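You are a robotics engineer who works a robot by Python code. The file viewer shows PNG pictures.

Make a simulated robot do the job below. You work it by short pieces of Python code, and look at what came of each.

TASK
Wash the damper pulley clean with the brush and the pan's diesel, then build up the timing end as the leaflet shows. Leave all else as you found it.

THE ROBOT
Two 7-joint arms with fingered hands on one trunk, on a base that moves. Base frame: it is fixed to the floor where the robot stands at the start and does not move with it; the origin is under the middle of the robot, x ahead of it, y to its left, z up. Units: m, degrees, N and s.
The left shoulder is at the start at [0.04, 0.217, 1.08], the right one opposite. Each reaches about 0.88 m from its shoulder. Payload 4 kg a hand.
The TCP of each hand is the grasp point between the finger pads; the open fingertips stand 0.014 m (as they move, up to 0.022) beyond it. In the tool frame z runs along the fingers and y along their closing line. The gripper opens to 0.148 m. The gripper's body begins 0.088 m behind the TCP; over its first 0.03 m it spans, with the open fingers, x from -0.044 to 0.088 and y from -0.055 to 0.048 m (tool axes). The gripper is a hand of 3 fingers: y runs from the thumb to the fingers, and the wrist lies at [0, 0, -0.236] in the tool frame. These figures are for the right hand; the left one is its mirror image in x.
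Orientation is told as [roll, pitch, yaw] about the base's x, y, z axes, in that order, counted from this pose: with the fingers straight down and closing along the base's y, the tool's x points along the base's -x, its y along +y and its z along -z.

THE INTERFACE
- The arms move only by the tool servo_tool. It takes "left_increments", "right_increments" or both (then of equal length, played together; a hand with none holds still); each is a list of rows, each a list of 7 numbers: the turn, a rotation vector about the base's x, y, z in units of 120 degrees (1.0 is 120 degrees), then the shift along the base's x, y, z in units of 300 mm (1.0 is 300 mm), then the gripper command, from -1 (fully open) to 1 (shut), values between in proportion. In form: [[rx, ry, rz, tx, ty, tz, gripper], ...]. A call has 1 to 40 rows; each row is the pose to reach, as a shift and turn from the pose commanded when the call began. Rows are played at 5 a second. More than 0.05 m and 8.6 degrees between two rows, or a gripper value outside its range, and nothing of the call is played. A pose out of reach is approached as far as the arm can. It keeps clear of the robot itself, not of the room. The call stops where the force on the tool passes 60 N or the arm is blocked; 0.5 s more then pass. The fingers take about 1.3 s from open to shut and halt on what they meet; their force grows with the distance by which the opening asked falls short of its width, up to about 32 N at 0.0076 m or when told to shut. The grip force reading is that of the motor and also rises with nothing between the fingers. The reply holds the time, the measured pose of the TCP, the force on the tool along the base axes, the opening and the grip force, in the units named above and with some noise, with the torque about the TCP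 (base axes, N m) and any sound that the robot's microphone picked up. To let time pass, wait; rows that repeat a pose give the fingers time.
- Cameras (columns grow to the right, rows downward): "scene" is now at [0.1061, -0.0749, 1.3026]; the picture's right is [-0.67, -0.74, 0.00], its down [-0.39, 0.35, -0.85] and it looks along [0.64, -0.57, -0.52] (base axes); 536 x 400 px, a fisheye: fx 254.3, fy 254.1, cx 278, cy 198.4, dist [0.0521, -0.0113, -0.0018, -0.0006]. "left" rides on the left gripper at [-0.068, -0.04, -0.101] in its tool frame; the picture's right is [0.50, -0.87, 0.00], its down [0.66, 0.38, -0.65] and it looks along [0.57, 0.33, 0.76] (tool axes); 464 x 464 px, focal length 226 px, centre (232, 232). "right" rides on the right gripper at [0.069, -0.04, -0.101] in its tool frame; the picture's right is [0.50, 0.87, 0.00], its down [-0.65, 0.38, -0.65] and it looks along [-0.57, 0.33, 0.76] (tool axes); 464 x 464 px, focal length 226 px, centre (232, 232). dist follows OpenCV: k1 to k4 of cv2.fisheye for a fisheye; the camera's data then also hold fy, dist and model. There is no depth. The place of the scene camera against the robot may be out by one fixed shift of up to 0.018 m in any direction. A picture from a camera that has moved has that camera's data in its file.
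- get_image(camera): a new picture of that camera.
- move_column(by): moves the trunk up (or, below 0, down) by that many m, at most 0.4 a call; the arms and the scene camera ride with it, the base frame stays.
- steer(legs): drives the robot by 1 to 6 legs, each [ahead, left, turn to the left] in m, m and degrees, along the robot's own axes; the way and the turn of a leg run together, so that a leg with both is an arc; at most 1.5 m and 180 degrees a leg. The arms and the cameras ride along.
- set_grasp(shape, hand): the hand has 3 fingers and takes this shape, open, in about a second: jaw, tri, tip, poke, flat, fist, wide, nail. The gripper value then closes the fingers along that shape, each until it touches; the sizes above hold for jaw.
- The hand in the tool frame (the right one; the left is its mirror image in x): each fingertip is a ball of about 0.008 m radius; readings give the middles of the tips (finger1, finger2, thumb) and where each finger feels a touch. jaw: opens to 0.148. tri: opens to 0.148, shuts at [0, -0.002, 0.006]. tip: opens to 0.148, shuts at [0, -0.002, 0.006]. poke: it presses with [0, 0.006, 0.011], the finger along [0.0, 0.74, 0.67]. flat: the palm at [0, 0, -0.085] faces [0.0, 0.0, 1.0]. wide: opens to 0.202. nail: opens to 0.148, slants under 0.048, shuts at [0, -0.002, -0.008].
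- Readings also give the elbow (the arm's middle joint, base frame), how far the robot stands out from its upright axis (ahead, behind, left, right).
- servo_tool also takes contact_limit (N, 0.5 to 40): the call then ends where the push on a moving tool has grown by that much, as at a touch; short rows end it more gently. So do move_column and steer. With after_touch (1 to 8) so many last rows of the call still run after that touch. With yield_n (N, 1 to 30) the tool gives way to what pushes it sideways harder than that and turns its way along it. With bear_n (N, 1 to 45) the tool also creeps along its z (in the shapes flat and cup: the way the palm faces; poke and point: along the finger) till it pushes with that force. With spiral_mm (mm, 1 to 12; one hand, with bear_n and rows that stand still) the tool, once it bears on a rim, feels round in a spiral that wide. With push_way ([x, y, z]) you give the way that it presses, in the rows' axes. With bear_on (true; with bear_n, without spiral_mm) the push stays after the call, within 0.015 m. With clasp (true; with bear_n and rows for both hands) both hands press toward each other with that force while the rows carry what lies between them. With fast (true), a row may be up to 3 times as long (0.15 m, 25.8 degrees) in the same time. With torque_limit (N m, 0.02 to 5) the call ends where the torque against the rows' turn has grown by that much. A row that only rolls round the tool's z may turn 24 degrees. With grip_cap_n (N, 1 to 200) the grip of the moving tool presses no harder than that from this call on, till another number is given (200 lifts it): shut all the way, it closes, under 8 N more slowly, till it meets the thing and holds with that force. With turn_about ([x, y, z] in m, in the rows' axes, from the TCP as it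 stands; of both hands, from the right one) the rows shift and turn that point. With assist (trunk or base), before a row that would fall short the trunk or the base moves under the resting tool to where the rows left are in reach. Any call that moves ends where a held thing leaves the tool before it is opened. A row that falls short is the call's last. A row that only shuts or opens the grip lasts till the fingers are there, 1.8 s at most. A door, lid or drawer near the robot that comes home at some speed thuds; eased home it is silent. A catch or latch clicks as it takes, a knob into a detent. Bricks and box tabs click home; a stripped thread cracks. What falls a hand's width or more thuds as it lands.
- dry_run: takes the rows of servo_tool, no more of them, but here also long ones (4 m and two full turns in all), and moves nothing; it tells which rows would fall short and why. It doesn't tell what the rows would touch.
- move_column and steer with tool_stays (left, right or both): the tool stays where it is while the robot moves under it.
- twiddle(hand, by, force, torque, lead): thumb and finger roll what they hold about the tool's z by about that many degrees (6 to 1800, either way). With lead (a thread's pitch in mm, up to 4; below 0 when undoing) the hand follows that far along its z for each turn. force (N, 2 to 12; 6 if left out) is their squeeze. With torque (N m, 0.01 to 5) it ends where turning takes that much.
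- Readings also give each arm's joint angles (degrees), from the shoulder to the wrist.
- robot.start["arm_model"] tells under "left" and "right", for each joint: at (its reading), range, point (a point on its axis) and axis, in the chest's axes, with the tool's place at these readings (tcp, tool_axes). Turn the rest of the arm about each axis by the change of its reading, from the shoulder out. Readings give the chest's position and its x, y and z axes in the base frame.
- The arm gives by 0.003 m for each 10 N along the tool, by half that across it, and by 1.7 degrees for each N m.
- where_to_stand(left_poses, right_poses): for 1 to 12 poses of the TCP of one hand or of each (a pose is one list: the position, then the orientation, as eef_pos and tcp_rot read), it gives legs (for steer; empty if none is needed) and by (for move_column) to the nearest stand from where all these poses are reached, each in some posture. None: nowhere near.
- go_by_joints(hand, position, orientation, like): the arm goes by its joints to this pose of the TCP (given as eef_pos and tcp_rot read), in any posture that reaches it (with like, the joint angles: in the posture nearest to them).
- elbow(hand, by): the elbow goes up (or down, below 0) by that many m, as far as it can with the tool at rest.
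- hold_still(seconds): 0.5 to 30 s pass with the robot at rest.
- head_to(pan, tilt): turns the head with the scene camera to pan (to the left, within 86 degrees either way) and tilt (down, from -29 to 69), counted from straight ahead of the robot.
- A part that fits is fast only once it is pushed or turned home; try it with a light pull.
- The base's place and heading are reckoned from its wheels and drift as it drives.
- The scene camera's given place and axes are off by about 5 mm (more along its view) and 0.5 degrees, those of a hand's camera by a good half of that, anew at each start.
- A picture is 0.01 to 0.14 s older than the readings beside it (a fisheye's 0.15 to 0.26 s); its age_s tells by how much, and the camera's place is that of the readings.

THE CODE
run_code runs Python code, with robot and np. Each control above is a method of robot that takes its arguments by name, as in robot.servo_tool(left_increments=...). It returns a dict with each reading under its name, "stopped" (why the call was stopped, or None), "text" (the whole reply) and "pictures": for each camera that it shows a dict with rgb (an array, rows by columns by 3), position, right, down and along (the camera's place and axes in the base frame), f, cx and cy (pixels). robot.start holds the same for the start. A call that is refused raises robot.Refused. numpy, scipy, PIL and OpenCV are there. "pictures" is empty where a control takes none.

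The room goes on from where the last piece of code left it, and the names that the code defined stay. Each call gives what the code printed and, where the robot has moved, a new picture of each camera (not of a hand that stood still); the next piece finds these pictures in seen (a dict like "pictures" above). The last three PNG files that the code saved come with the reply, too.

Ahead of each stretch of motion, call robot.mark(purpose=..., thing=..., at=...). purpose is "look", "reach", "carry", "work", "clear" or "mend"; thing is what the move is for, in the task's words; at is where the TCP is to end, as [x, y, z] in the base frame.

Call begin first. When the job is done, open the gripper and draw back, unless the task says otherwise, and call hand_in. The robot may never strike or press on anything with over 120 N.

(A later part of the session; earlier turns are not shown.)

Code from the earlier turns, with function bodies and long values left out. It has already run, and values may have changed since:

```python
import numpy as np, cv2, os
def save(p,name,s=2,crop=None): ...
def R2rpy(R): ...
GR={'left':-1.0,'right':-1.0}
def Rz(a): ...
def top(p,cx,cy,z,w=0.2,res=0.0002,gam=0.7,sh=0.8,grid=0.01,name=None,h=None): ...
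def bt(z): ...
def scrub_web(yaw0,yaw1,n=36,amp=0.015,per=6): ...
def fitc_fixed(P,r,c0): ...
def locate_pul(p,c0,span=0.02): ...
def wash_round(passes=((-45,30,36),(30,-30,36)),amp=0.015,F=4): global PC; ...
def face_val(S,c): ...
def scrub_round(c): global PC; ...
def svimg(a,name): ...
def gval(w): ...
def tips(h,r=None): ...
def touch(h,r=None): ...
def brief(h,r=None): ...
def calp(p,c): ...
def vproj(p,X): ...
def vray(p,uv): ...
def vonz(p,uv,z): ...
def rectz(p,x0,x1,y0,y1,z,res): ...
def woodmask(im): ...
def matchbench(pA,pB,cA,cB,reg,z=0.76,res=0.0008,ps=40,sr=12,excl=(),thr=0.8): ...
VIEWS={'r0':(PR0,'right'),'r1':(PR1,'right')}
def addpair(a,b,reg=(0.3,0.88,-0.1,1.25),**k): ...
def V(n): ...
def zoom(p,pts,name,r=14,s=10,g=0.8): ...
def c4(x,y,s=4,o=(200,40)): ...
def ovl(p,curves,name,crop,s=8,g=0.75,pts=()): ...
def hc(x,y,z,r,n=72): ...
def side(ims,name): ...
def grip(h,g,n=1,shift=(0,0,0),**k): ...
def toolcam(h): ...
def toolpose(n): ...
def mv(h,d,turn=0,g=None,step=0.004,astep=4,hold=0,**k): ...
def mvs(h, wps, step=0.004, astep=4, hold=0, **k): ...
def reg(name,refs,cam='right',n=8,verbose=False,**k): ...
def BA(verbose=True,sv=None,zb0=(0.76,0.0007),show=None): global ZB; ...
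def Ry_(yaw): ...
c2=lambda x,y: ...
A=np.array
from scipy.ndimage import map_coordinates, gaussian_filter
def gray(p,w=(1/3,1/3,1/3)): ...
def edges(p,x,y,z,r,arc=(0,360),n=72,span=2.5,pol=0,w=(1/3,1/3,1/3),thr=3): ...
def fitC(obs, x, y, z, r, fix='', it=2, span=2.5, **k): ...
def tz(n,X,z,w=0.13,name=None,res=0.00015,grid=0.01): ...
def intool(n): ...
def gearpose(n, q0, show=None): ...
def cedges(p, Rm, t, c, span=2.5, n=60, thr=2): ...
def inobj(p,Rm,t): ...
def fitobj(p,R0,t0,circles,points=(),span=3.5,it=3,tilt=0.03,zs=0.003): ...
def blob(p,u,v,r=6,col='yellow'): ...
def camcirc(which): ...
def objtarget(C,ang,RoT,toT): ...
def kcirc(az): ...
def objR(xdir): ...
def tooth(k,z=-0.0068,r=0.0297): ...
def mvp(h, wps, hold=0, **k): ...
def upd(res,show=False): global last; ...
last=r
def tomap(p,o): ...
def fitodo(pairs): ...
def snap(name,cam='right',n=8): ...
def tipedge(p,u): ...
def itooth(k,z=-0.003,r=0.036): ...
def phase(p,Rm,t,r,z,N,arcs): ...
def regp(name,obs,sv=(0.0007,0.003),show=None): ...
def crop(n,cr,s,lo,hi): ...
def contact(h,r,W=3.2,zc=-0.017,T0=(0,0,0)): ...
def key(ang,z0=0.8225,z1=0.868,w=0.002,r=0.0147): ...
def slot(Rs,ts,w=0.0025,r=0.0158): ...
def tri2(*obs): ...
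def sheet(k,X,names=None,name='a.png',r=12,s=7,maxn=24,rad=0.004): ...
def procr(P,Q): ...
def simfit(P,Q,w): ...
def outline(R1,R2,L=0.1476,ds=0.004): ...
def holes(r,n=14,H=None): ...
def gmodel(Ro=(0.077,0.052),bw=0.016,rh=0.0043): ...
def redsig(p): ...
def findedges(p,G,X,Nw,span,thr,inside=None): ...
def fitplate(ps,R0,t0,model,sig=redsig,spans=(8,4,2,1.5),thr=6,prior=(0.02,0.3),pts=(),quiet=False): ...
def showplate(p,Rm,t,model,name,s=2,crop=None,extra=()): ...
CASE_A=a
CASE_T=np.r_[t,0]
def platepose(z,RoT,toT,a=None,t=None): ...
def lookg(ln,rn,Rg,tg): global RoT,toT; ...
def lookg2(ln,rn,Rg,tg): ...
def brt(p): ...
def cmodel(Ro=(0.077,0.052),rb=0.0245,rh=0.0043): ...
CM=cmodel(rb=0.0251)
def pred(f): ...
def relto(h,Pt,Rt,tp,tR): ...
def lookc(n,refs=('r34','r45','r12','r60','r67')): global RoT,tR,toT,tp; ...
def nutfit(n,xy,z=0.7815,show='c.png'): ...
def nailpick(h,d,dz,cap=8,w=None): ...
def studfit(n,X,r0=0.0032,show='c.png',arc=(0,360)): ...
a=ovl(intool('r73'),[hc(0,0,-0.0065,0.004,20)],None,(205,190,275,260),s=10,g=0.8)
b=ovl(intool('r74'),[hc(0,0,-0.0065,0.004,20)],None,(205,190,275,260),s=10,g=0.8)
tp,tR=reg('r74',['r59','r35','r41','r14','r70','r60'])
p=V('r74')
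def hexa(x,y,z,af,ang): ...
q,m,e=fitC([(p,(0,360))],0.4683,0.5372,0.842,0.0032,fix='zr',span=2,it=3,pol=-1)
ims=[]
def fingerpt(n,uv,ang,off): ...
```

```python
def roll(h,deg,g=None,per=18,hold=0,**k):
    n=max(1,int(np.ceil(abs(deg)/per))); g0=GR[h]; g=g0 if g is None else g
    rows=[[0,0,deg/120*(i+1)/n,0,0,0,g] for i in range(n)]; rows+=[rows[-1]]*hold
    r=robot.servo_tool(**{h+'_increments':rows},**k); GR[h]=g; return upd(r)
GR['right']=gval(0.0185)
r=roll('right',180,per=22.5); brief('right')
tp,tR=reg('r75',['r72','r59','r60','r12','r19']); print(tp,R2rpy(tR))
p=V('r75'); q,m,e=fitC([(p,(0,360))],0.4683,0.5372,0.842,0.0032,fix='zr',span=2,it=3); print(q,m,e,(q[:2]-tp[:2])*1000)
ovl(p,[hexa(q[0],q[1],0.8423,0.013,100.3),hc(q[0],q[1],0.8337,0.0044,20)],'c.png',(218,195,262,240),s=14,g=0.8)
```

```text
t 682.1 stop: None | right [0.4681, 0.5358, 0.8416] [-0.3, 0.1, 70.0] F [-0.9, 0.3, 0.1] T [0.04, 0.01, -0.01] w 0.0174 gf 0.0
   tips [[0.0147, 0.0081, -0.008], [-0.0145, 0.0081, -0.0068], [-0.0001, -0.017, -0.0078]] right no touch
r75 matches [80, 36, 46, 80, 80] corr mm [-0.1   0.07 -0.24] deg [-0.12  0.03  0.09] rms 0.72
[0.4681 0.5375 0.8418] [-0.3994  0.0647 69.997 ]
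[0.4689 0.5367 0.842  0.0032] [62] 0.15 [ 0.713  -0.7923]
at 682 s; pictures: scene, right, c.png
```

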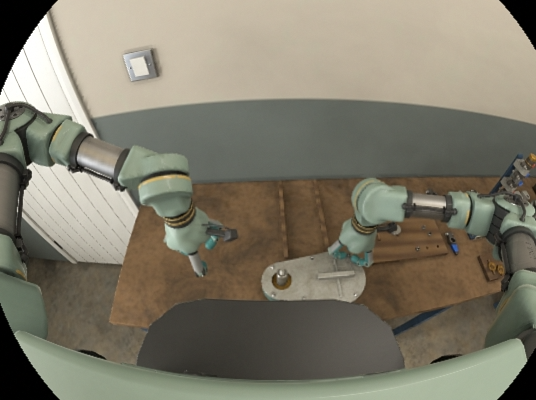

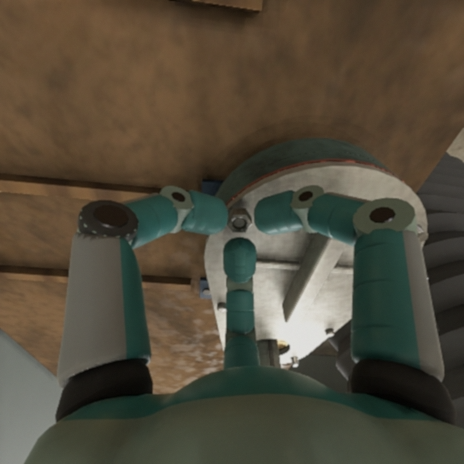

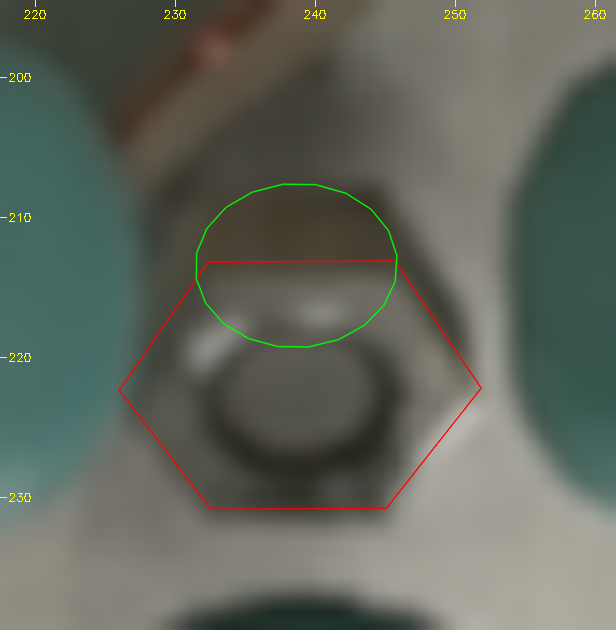

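```python
r=mvs('right',[((0.0003,0.0002,-0.0066),0,None,0.0035)],contact_limit=3); brief('right')
r=grip('right',1,1,grip_cap_n=14); brief('right')
r=roll('right',-180,per=12,torque_limit=0.2); brief('right')
snap('r76','right'); ovl(intool('r76'),[hc(0,0,-0.0065,0.004,20)],'c.png',(205,190,275,260),s=10,g=0.8)
```

```text
t 683.2 stop: None | right [0.4684, 0.5361, 0.8349] [-0.4, 0.1, 69.9] F [0.3, 0.7, -0.3] T [0.0, 0.01, -0.01] w 0.0174 gf 0.1
   tips [[0.0147, 0.0081, -0.008], [-0.0145, 0.0081, -0.0068], [-0.0001, -0.017, -0.0078]] right no touch
t 684.2 stop: None | right [0.4675, 0.5371, 0.8347] [-0.3, 0.1, 69.9] F [0.2, 1.0, -0.5] T [-0.02, 0.01, 0.04] w 0.0102 gf 9.9
   tips [[0.0114, 0.0054, -0.0098], [-0.0097, 0.0058, -0.0089], [-0.0002, -0.012, -0.0085]] right_touch: [[0.0056, 0.0033, -0.0078], [-0.0066, 0.0029, -0.0082], [-0.0001, -0.0056, -0.0085]]
t 687.8 stop: None | right [0.4673, 0.5371, 0.8347] [-0.9, 0.1, -109.8] F [0.0, -0.4, -0.3] T [0.03, -0.03, -0.01] w 0.0101 gf 9.8
   tips [[0.0114, 0.0054, -0.0098], [-0.0097, 0.0058, -0.0089], [-0.0002, -0.012, -0.0085]] right_touch: [[0.0057, 0.0032, -0.0073], [-0.0057, 0.0026, -0.0072], [-0.0002, -0.0078, -0.0072]]
at 688 s; pictures: scene, right, c.png
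```

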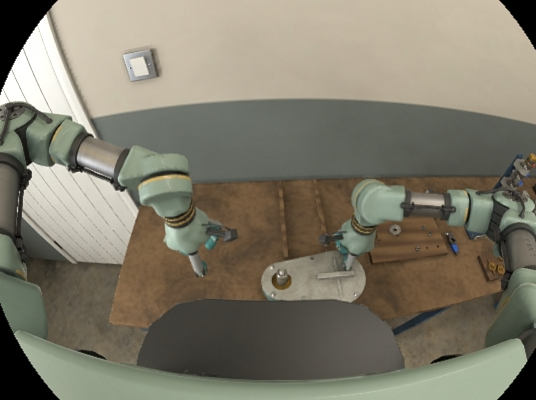

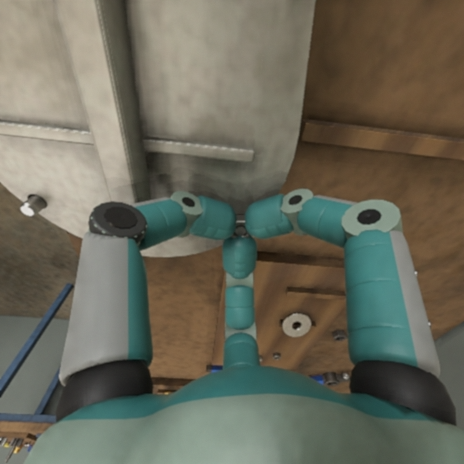

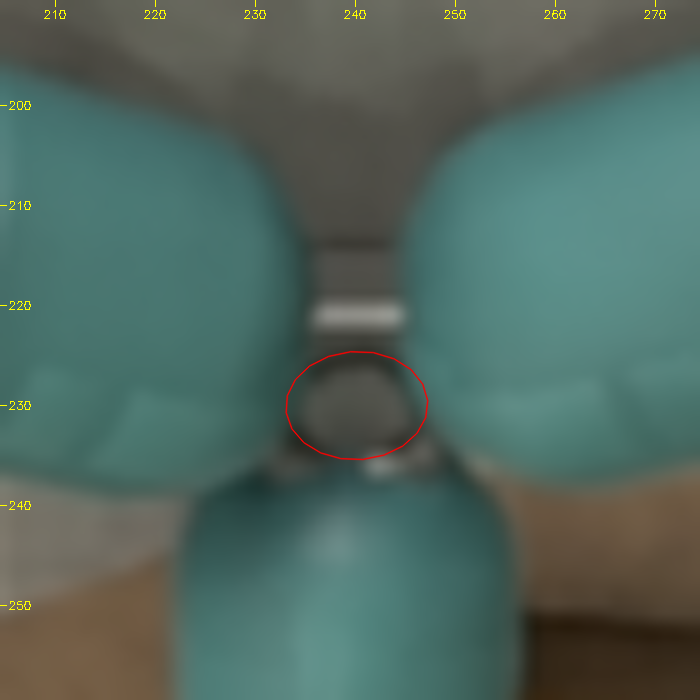

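```python
def regrip(h,deg,up=0.004,w=0.017,shift=(0,0,0),cap=14,per=22):
    g=gval(w); n=max(1,int(np.ceil(abs(deg)/per))); s=A(shift,float)
    rows=[[0,0,0,0,0,0,g]]
    if up: rows.append([0,0,0,0,0,up/0.3,g])
    rows+=[[0,0,deg/120*(i+1)/n,0,0,up/0.3,g] for i in range(n)]
    if up or s.any(): rows.append([0,0,deg/120,*(s/0.3),g])
    rows.append([0,0,deg/120,*(s/0.3),1])
    r=robot.servo_tool(**{h+'_increments':rows},grip_cap_n=cap); GR[h]=1; return upd(r)
def nutpic(n,h='right'):
    snap(n,h); return ovl(intool(n),[hc(0,0,-0.0065,0.004,20)],None,(215,200,265,250),s=10,g=0.8)
ims=[]
r=regrip('right',240); brief('right')
r=roll('right',-240,per=15,torque_limit=0.15); brief('right'); ims.append(nutpic('r77'))
side(ims,'c.png')
```

```text
t 692.6 stop: None | right [0.4672, 0.5371, 0.8345] [-0.5, 0.0, 130.3] F [-0.2, -0.7, -0.3] T [0.02, 0.0, -0.05] w 0.01 gf 13.7
   tips [[0.0114, 0.0054, -0.0098], [-0.0097, 0.0058, -0.0089], [-0.0002, -0.012, -0.0085]] right_touch: [[0.0061, 0.0034, -0.006], [-0.0069, 0.0017, -0.0065], [0.0009, -0.0081, -0.0067]]
t 696.4 stop: None | right [0.4673, 0.5371, 0.8343] [-1.0, 0.2, -109.9] F [0.5, -2.0, 0.2] T [0.02, 0.01, 0.02] w 0.0092 gf 13.5
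   tips [[0.0105, 0.0063, -0.0089], [-0.0104, 0.0068, -0.0077], [-0.0002, -0.012, -0.0085]] right_touch: [[0.0062, 0.0029, -0.0051], [-0.0055, 0.0023, -0.0047], [0.0001, -0.0069, -0.0064]]
at 696 s; pictures: scene, c.png
```

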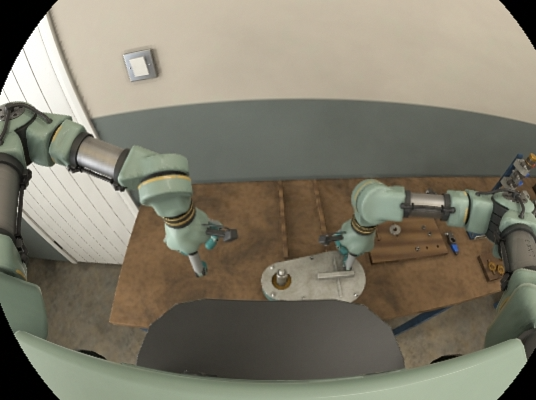

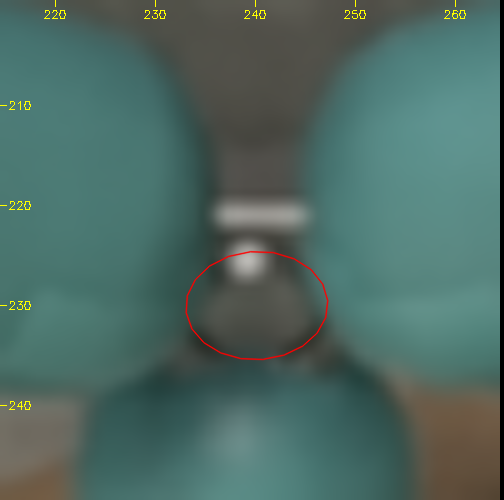

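```python
r=regrip('right',240); brief('right')
r=roll('right',-240,per=15,torque_limit=0.12); brief('right'); ims.append(nutpic('r78'))
side(ims,'c.png')
```

```text
t 701.1 stop: None | right [0.468, 0.5357, 0.8354] [-0.7, 0.0, 130.3] F [-0.4, 0.2, 0.7] T [0.02, 0.0, 0.0] w 0.008 gf 13.3
   tips [[0.0091, 0.0061, -0.0086], [-0.0104, 0.0068, -0.0077], [-0.0004, -0.012, -0.0085]] right_touch: [[0.0057, 0.0033, -0.0032], [-0.0053, 0.0025, -0.0027], [-0.0003, -0.0069, -0.0041]]
t 704.9 stop: None | right [0.4682, 0.5364, 0.8354] [-0.8, 0.0, -109.8] F [-0.1, -1.8, 1.1] T [-0.02, 0.01, 0.02] w 0.0079 gf 14.0
   tips [[0.0091, 0.0061, -0.0086], [-0.0104, 0.0068, -0.0077], [-0.0004, -0.012, -0.0085]] right_touch: [[0.0046, 0.0035, -0.0031], [-0.0059, 0.0025, -0.0031], [-0.0001, -0.0076, -0.0027]]
at 705 s; pictures: scene, c.png
```

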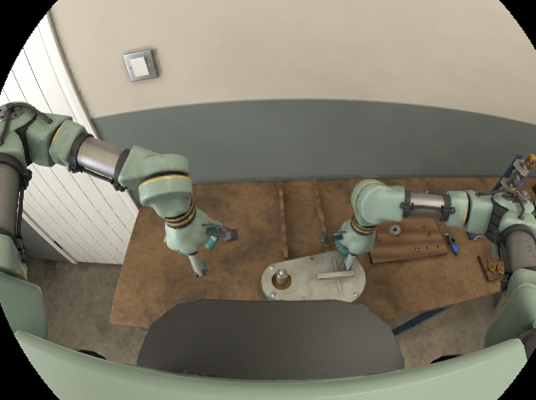

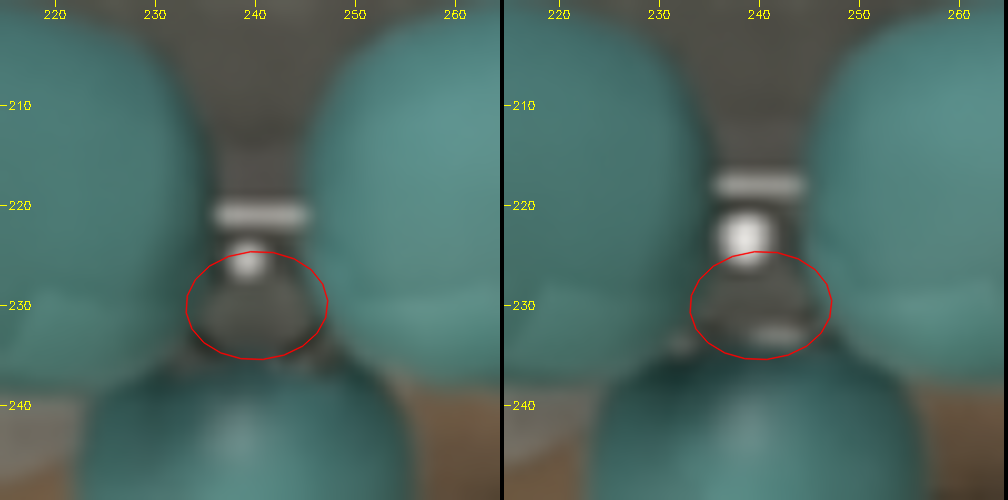

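```python
r=regrip('right',240,shift=(0,0,-0.001)); brief('right')
r=roll('right',-240,per=12,torque_limit=0.12); brief('right'); ims.append(nutpic('r79'))
side(ims,'c.png')
```

```text
t 709.6 stop: None | right [0.4661, 0.5376, 0.8341] [-0.5, -0.2, 130.2] F [-0.1, -0.3, 2.3] T [-0.04, -0.02, 0.03] w 0.0096 gf 10.1
   tips [[0.0108, 0.0066, -0.0085], [-0.0103, 0.0053, -0.0081], [0.0, -0.0121, -0.0087]] right_touch: [[0.0055, 0.0039, -0.0051], [-0.0054, 0.0027, -0.0048], [0.001, -0.0075, -0.0057]]
t 714.2 stop: None | right [0.4661, 0.5354, 0.8338] [-0.8, -0.3, -109.7] F [0.7, -2.5, 1.7] T [0.04, -0.01, 0.02] w 0.0083 gf 13.2
   tips [[0.0112, 0.0062, -0.0072], [-0.0103, 0.0053, -0.0081], [0.0, -0.0121, -0.0087]] right_touch: [[0.0063, 0.003, -0.0033], [-0.0055, 0.0028, -0.0041], [0.0009, -0.007, -0.0032]]
at 714 s; pictures: scene, c.png
```

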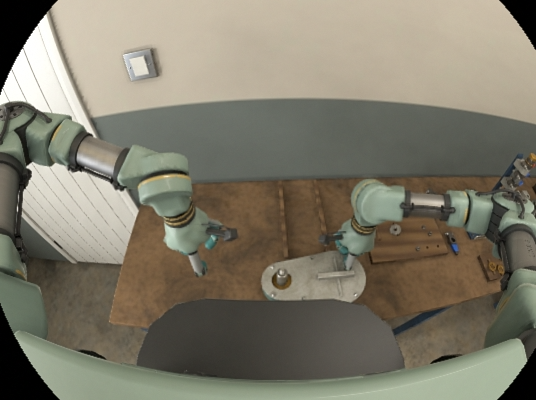

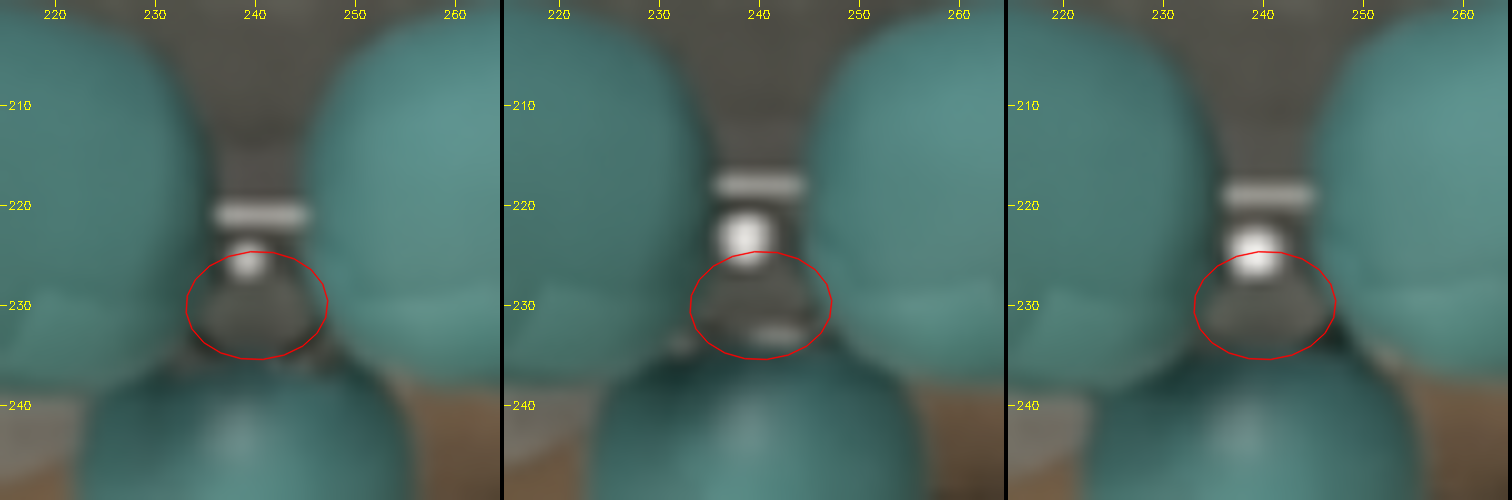

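```python
r=roll('right',-25,per=6,hold=3); brief('right'); ims.append(nutpic('r80'))
side(ims[-2:],'c.png')
```

```text
t 716.3 stop: None | right [0.467, 0.5369, 0.838] [-0.7, -0.1, -135.0] F [-3.9, -1.4, 8.5] T [-0.01, -0.03, -0.02] w 0.0045 gf 5.3
   tips [[0.0044, 0.0016, -0.0116], [-0.006, 0.0026, -0.0109], [0.0005, -0.0082, -0.0099]] right_touch: [[0.0008, 0.0007, -0.0063], [-0.0019, 0.0013, -0.0048], -]
at 716 s; pictures: scene, right, c.png
```

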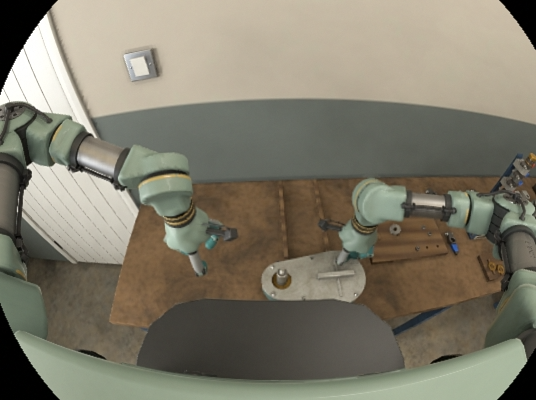

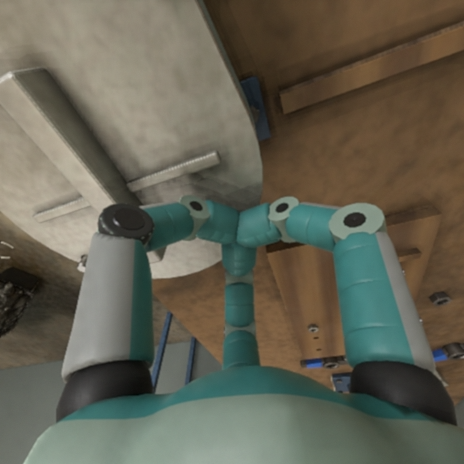

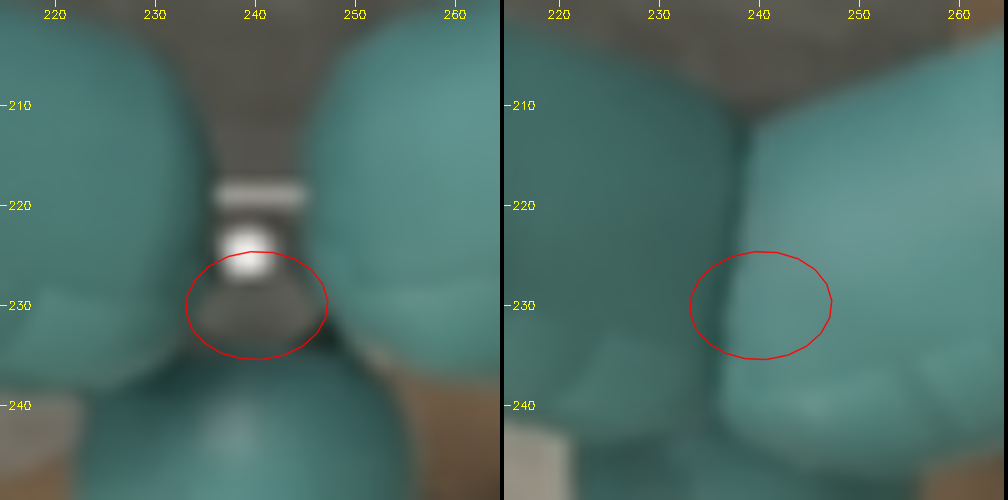

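```python
r=mvs('right',[((0,0,0.004),0,gval(0.02),0.004)],hold=2); brief('right')
tp,tR=reg('r81',['r74','r59','r35','r70']); print(tp,R2rpy(tR))
p=V('r81')
q=A([0.4685,0.5368])
ims2=[ovl(p,[hexa(q[0],q[1],0.840,0.013,100.3),hc(q[0],q[1],0.842,0.0032,20)],None,(218,198,262,243),s=14,g=0.8),ovl(p,[],None,(218,198,262,243),s=14,g=0.8),top(p,0.4685,0.5368,0.840,w=0.03,res=0.00005,gam=0.7,sh=1.0,grid=0.005)]
side(ims2,'c.png')
```

```text
t 717.5 stop: None | right [0.4674, 0.5357, 0.8394] [-0.8, -0.1, -134.9] F [0.1, -1.0, -0.2] T [-0.05, -0.05, -0.02] w 0.0191 gf 0.1
   tips [[0.0144, 0.0076, -0.0097], [-0.0143, 0.0082, -0.0094], [-0.0003, -0.0174, -0.0089]] right no touch
r81 matches [47, 12, 2, 21] corr mm [-0.87  0.57  1.47] deg [0.12 0.   0.03] rms 1.02
[0.4682 0.5355 0.839 ] [  -0.8274   -0.0137 -134.9269]
at 718 s; pictures: scene, right, c.png
```

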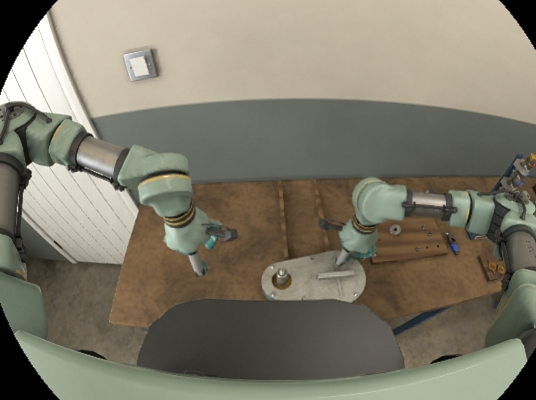

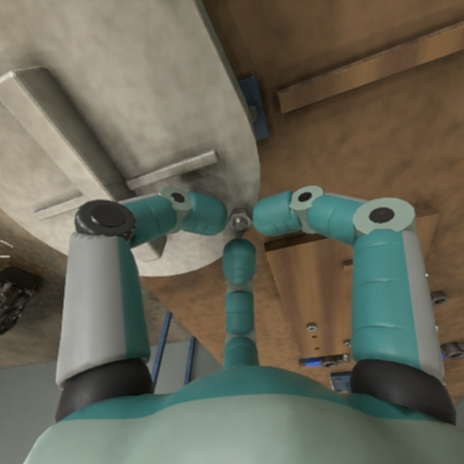

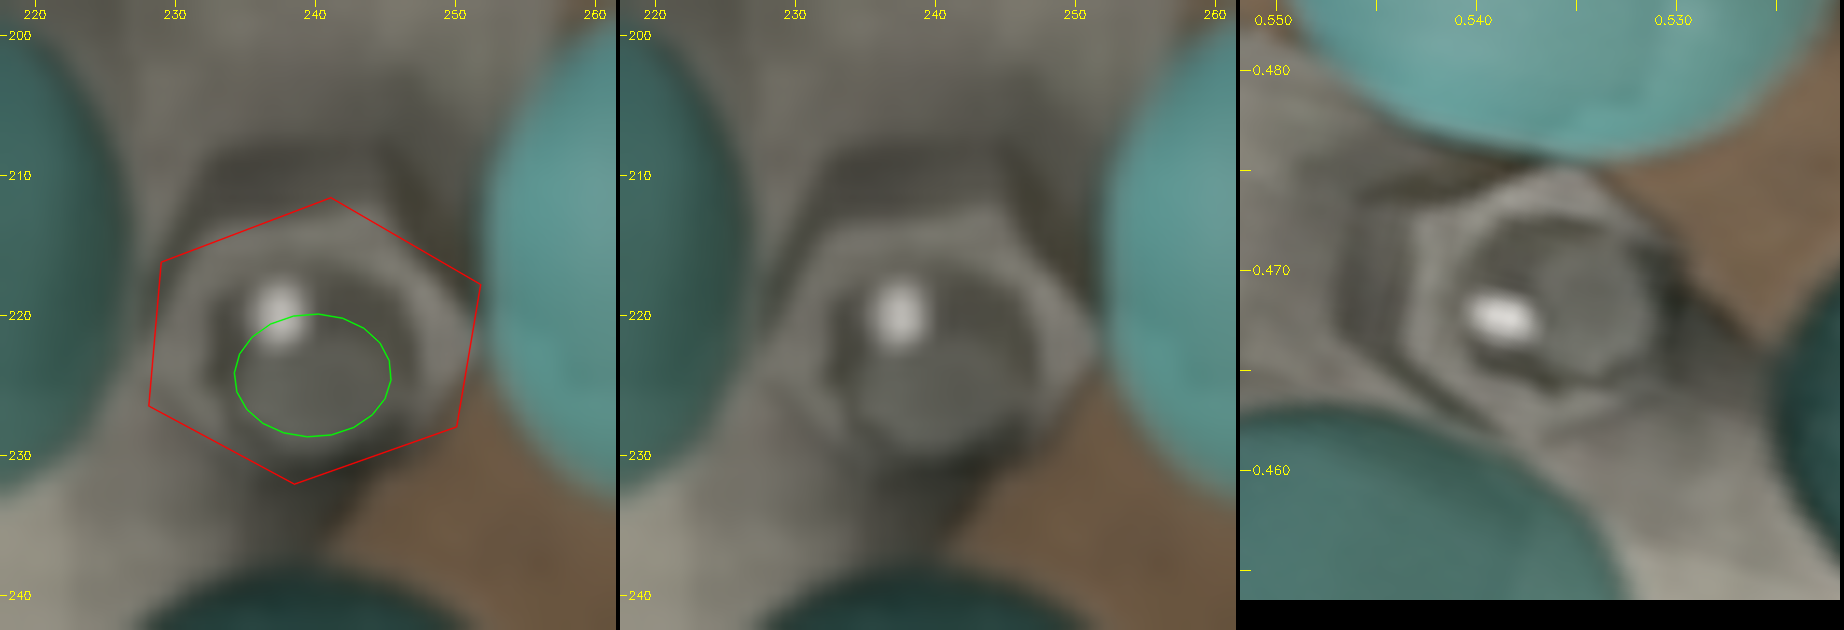

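```python
r=roll('right',68,per=17)
r=mvs('right',[((0.0003,0.0009,-0.009),0,None,0.003)],contact_limit=3); brief('right')
r=robot.servo_tool(right_increments=[[0,0,0,0,0,0,1]]*2,bear_n=3,grip_cap_n=10); GR['right']=1; upd(r); brief('right'); ims=[nutpic('r82')]
r=roll('right',-40,per=5,torque_limit=0.08); brief('right'); ims.append(nutpic('r83'))
side(ims,'c.png')
```

```text
t 720.1 stop: None | right [0.468, 0.5382, 0.8312] [-0.5, -0.1, -67.0] F [0.4, -0.4, 2.4] T [0.01, 0.03, 0.01] w 0.0205 gf 0.1
   tips [[0.015, 0.0089, -0.0094], [-0.0146, 0.009, -0.0079], [-0.0003, -0.0184, -0.0087]] right no touch
t 721.2 stop: None | right [0.4676, 0.5378, 0.8337] [-0.4, -0.1, -67.0] F [-0.7, 2.1, 5.6] T [0.0, 0.03, 0.02] w 0.0094 gf 6.7
   tips [[0.0092, 0.0051, -0.0077], [-0.0129, 0.0074, -0.0076], [0.0, -0.0134, -0.0076]] right_touch: [[0.0046, 0.0034, 0.0002], -, -]
t 723.0 stop: stopped in row 7 (right hand): the torque grew by the amount asked; the commanded pose is now the measured one | right [0.4674, 0.5374, 0.8305] [-0.3, -0.8, -92.4] F [-1.1, 1.8, -0.7] T [-0.05, -0.03, -0.06] w 0.0074 gf 10.1
   tips [[0.0065, 0.0041, -0.011], [-0.0105, 0.0049, -0.0103], [-0.0002, -0.0088, -0.0099]] right_touch: [[0.0038, 0.0026, -0.0096], [-0.0069, 0.0039, -0.0084], [-0.0009, -0.0054, -0.0085]]
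   | stopped in row 7 (right hand): the torque grew by the amount asked; the commanded pose is now the measured one
at 726 s; pictures: scene, right, c.png
```

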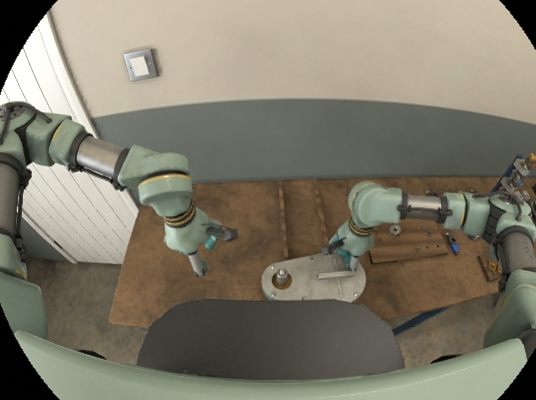

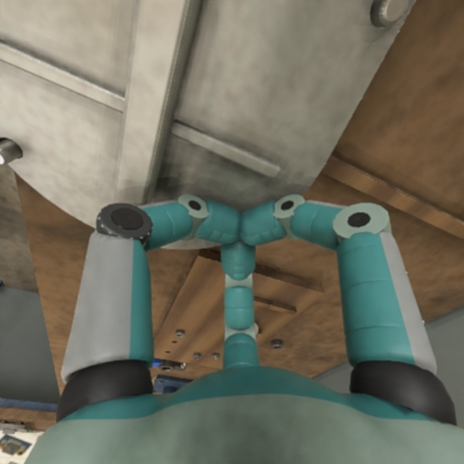

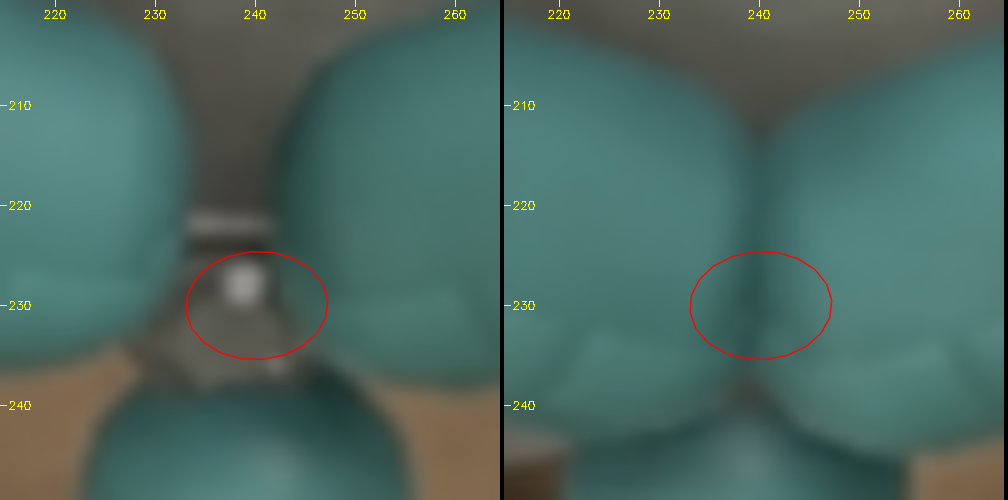

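```python
r=mvs('right',[((0,0,0.001),0,gval(0.02),0.004),((0,0,0.010),0,None,0.005)],hold=1); brief('right')
tp,tR=reg('r84',['r74','r81','r59','r35','r70']); print(tp,R2rpy(tR))
p=V('r84')
def hexang(p,x,y,z,af=0.0128):
    G=gaussian_filter(gray(p,(1/3,1/3,1/3)),0.5); best=[]
    for ang in np.arange(0,60,1.0):
      for dx in np.arange(-0.0012,0.0013,0.0003):
       for dy in np.arange(-0.0012,0.0013,0.0003):
        a=np.radians(ang+60*np.arange(6)); N=np.stack([np.cos(a),np.sin(a),0*a],1); T=np.stack([-np.sin(a),np.cos(a),0*a],1)
        B=(A([x+dx,y+dy,z])+af/2*N[:,None]+np.linspace(-0.003,0.003,7)[None,:,None]*T[:,None])
        u1=vproj(p,(B+0.0005*N[:,None]).reshape(-1,3)); u2=vproj(p,(B-0.0005*N[:,None]).reshape(-1,3))
        g=(map_coordinates(G,[u1[:,1],u1[:,0]],order=1)-map_coordinates(G,[u2[:,1],u2[:,0]],order=1)).reshape(6,7)
        best.append((np.sqrt(np.abs(np.median(g,1))).sum(),ang,dx,dy))
    b=max(best); return b[1],A([x+b[2],y+b[3]])
ims2=[]
for n in ['r75','r81','r84']:
    z=0.8425 if n=='r75' else 0.8392
    ang,c=hexang(V(n),0.4685,0.5368,z); print(n,ang,c)
    ims2.append(ovl(V(n),[hexa(*c,z,0.0128,ang)],None,(218,198,262,243),s=14,g=0.8))
side(ims2,'c.png')
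```

```text
t 728.1 stop: None | right [0.4678, 0.5389, 0.8394] [-0.6, -0.6, -91.9] F [-0.8, 0.5, 0.6] T [-0.01, -0.02, 0.03] w 0.0202 gf 0.0
   tips [[0.016, 0.0095, -0.0083], [-0.0159, 0.0092, -0.0079], [-0.0004, -0.0171, -0.0098]] right no touch
r84 matches [13, 6, 5, 79, 4] corr mm [ 0.61  0.25 -0.1 ] deg [ 0.05 -0.14  0.11] rms 1.04
[0.4688 0.538  0.8404] [ -0.6287  -0.4814 -91.9343]
r75 35.0 [0.4688 0.5374]
r81 23.0 [0.4685 0.5365]
r84 3.0 [0.4691 0.5377]
at 728 s; pictures: scene, right, c.png
```

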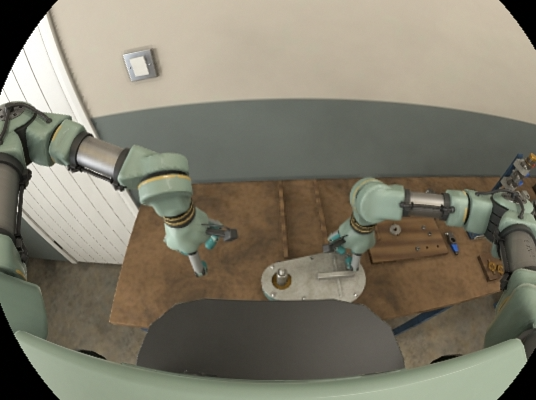

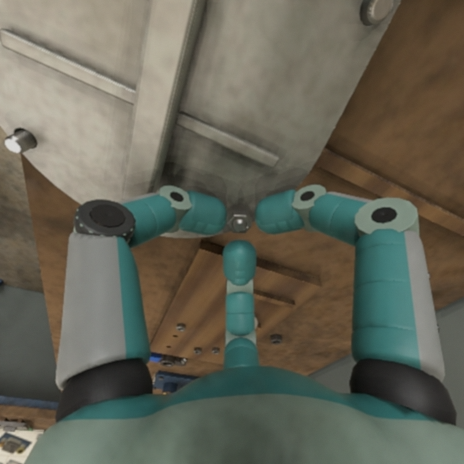

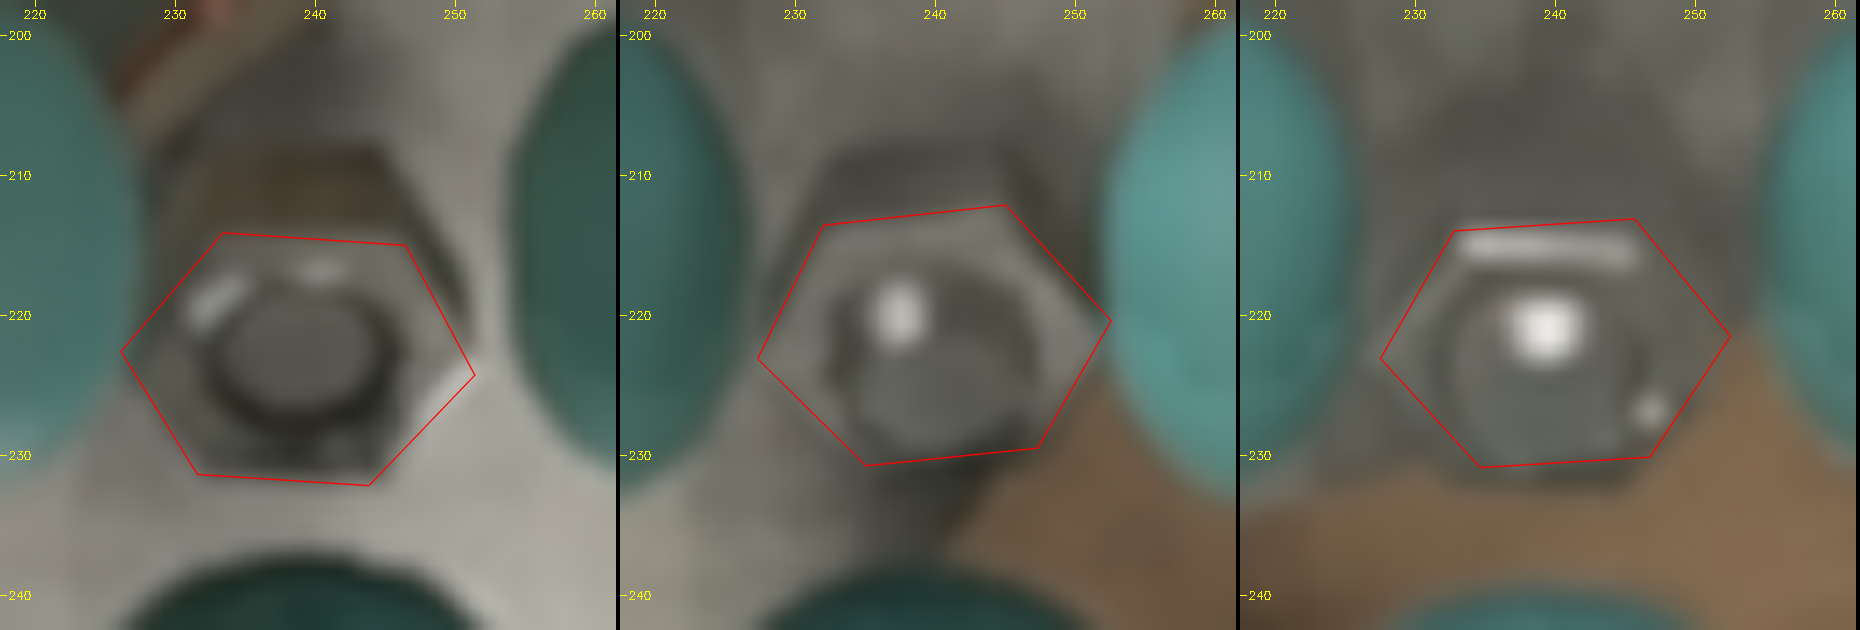

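```python
Rcv,tcv=Rz(CASE_A),CASE_T+[0,0,0.8337]
for n in ['r69','r72','r75','r74','r81','r84']:
    print(n,end=' '); fitplate([V(n)],Rcv,tcv,CM,sig=brt,spans=(4,2,1.5),thr=8)
def zon(n,uv,xy,r):
    p=V(n); o=A(p['position']); d=vray(p,A([uv],float))[0]; e=o[:2]-xy; e/=np.linalg.norm(e)
    s=(r-(o[:2]-xy)@e)/(d[:2]@e); return round(float(o[2]+s*d[2]),4)
for n,st,vs in [('r74',(240,221.6),(213,207)),('r75',(238.8,222.6),(214.3,208)),('r81',(240,225.5),(212.8,208)),('r84',(239.5,226.8),(215,209))]:
    xy=vonz(V(n),A([st]),0.842)[0][:2]; print(n,xy.round(4),[zon(n,(st[0],v),xy,0.0064) for v in vs])
ims2=[crop(n,(220,196,260,240),12,50,150) for n in ['r74','r75','r81','r84']]; side(ims2,'c.png')
```

```text
r69 t [0.4089 0.5731 0.8336] n [ 0.0036 -0.0021  1.    ] xdir 93.52 medres 0.5 [[(105, 0.04), (13, -0.45), (44, -0.18)]]
r72 t [0.4096 0.5736 0.8337] n [ 0.0048 -0.0009  1.    ] xdir 93.61 medres 0.48 [[(121, 0.05), (19, -0.61), (50, -0.31)]]
r75 t [0.4097 0.5734 0.8338] n [ 0.0007 -0.0011  1.    ] xdir 93.72 medres 0.43 [[(117, 0.05), (18, -0.42), (34, -0.33)]]
r74 t [0.4099 0.5726 0.8327] n [0.0065 0.0076 0.9999] xdir 93.55 medres 0.25 [[(46, 0.0), (10, -0.2)]]
r81 t [0.4092 0.5731 0.833 ] n [0.003  0.0114 0.9999] xdir 93.95 medres 0.23 [[(50, -0.0), (4, -0.72)]]
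r84 t [0.4103 0.5733 0.8335] n [0.006  0.0018 1.    ] xdir 93.25 medres 0.37 [[(37, 0.02), (13, -0.04)]]
r74 [0.4687 0.5359] [0.8424, 0.8364]
r75 [0.4688 0.5372] [0.8426, 0.8364]
r81 [0.4684 0.536 ] [0.8385, 0.8337]
r84 [0.4694 0.5366] [0.8391, 0.8331]
at 728 s; pictures: c.png
```

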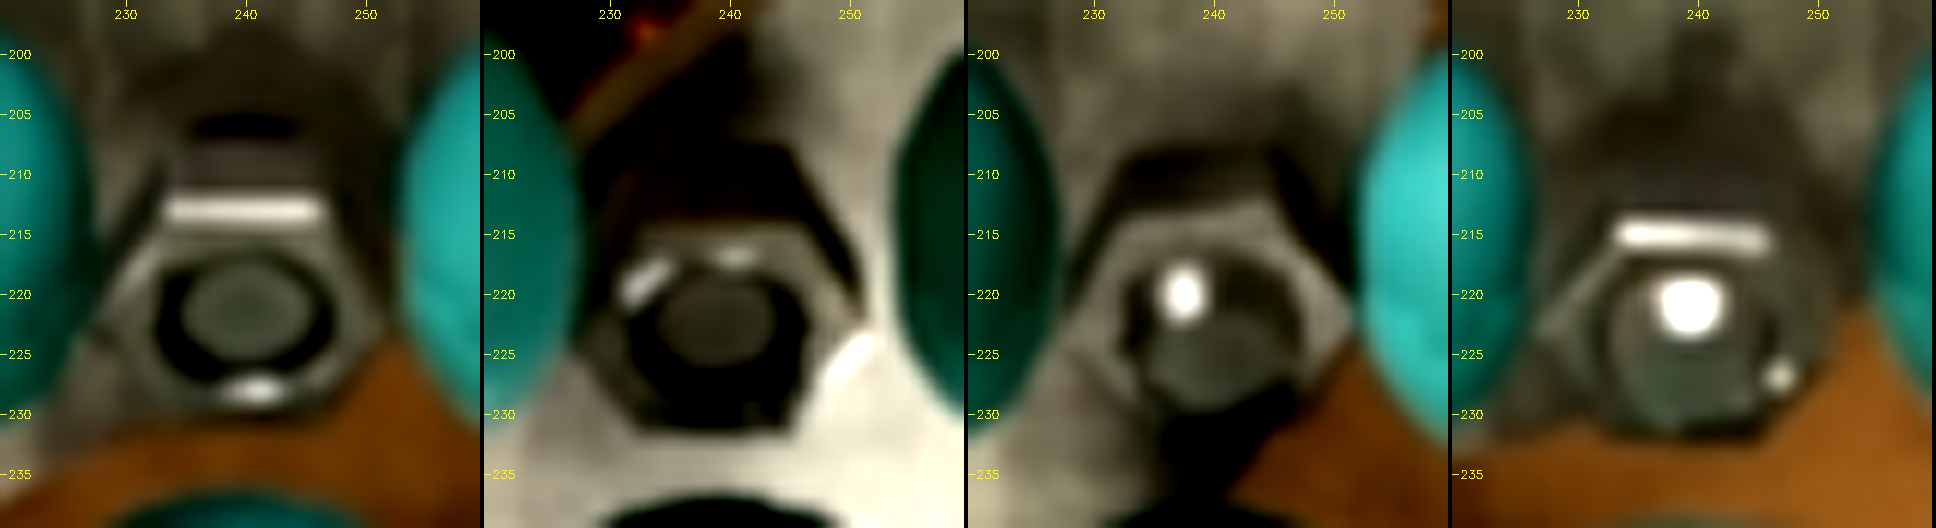

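```python
r=mvs('right',[((0,-0.001,-0.0062),0,None,0.0032)],contact_limit=3); brief('right')
r=upd(robot.twiddle(hand='right',by=360,force=7,lead=1.25)); brief('right')
snap('r85','right'); side([crop('r85',(215,196,265,245),12,50,170)],'c.png')
```

```text
t 729.0 stop: None | right [0.4677, 0.5372, 0.8353] [-0.7, -0.6, -91.9] F [0.6, 0.3, 1.5] T [0.0, 0.05, 0.01] w 0.0202 gf 0.1
   tips [[0.016, 0.0095, -0.0083], [-0.0159, 0.0092, -0.0079], [-0.0004, -0.0171, -0.0098]] right no touch
t 741.1 stop: the grip shut on nothing | right [0.468, 0.5371, 0.8405] [-0.2, 0.9, 38.5] F [-1.0, 1.6, 1.5] T [0.0, -0.02, 0.02] w 0.0005 gf 6.9
   tips [[0.0085, 0.0037, -0.0081], [-0.0068, 0.0038, -0.0079], [-0.0002, -0.0089, -0.008]] right_touch: [[0.0027, 0.0019, -0.0007], [-0.0032, 0.001, -0.0013], [0.0009, -0.0045, -0.0012]]
   | fingers rolled: 50.0
   | strokes: 1
   | stopped: the grip shut on nothing
at 741 s; pictures: scene, right, c.png
```

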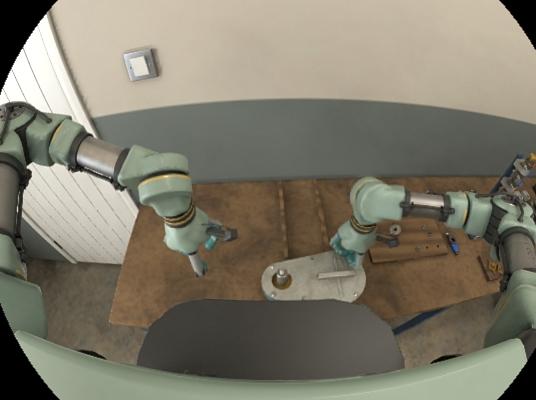

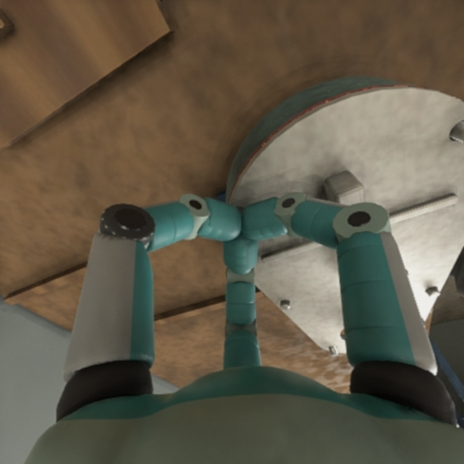

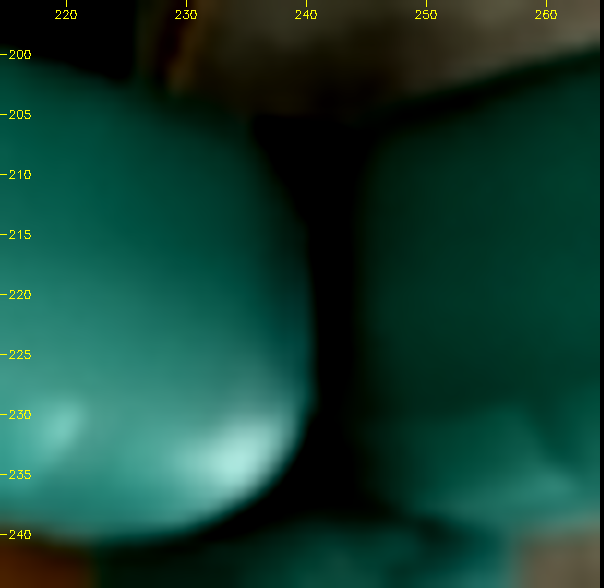

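```python
r=grip('right',gval(0.02),1); brief('right')
tp,tR=reg('r86',['r75','r72','r59','r12','r19']); print(tp,R2rpy(tR))
p=V('r86'); ang,c=hexang(p,0.4686,0.5368,0.8388); print(ang,c)
side([crop('r86',(218,198,262,243),14,40,160),ovl(p,[hexa(*c,0.8388,0.0128,ang),hc(*c,0.842,0.0032,20)],None,(218,198,262,243),s=14,g=0.8),top(p,*c,0.8388,w=0.03,res=0.00005,gam=0.7,sh=1.0,grid=0.005)],'c.png')
```

```text
t 742.3 stop: None | right [0.468, 0.5368, 0.8401] [-0.2, 0.9, 38.5] F [-0.2, -0.7, 0.3] T [-0.01, 0.03, 0.01] w 0.0192 gf 0.0
   tips [[0.0144, 0.0092, -0.0081], [-0.0163, 0.0089, -0.0076], [-0.0005, -0.0173, -0.0079]] right no touch
r86 matches [80, 80, 50, 80, 80] corr mm [-0.57  0.01 -0.02] deg [-0.    0.03 -0.02] rms 0.44
[0.469  0.5379 0.8393] [-0.1824  1.0308 38.4609]
58.0 [0.4683 0.5371]
at 742 s; pictures: scene, right, c.png
```

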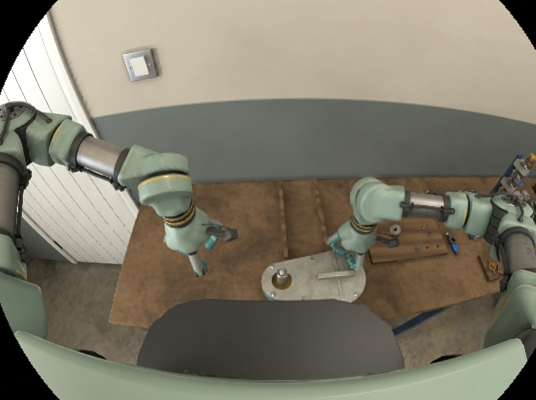

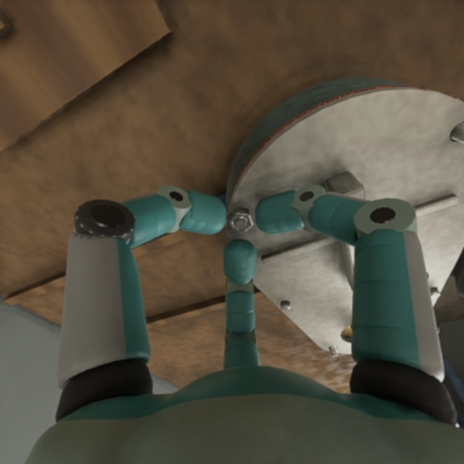

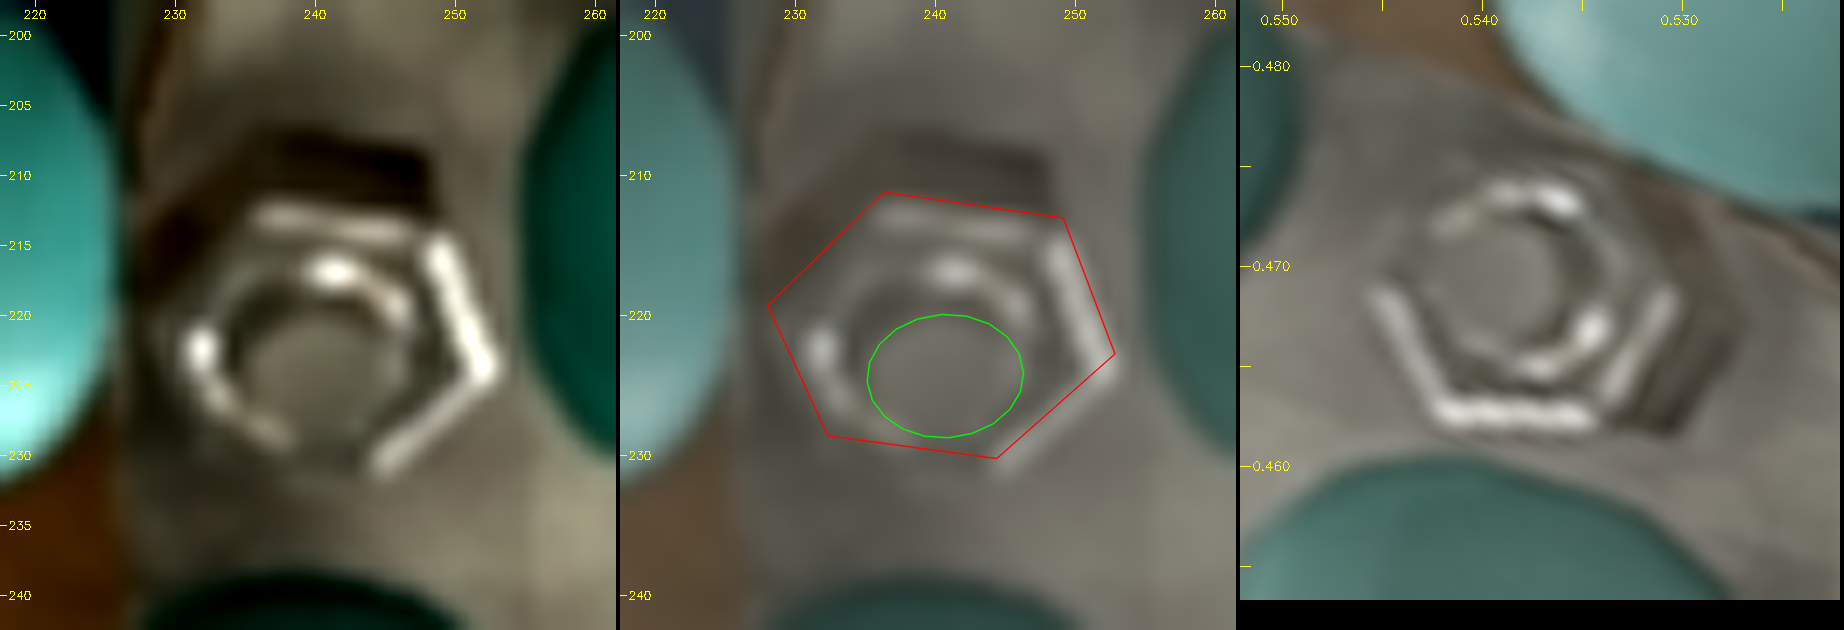

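```python
rr=[robot.get_image(camera='right') for i in range(6)]
print([k for k in rr[0].keys()]); print([ (x.get('t'),x.get('right_ft_torque')) for x in rr]); print(rr[0]['text'][:600])
```

```text
['stopped', 'text', 'taken', 'pictures']
[(None, None), (None, None), (None, None), (None, None), (None, None), (None, None)]
taken
at 742 s; pictures: none, as the robot has not moved
```

```python
rr=[robot.dry_run(right_increments=[[0,0,0,0,0,0,GR['right']]]) for i in range(4)]
print(list(rr[0].keys())); print([(x.get('t'),x.get('right_ft_torque')) for x in rr]); print(rr[0]['text'][:300])
```

```text
['stopped', 'text', 'every row is in reach', 'right fingertips at the last pose, as now bent (base frame)', 'pictures']
[(None, None), (None, None), (None, None), (None, None)]
every row is in reach
right fingertips at the last pose, as now bent (base frame): [[0.451, 0.535, 0.848], [0.475, 0.554, 0.847], [0.48, 0.523, 0.848]]
at 742 s; pictures: scene
```

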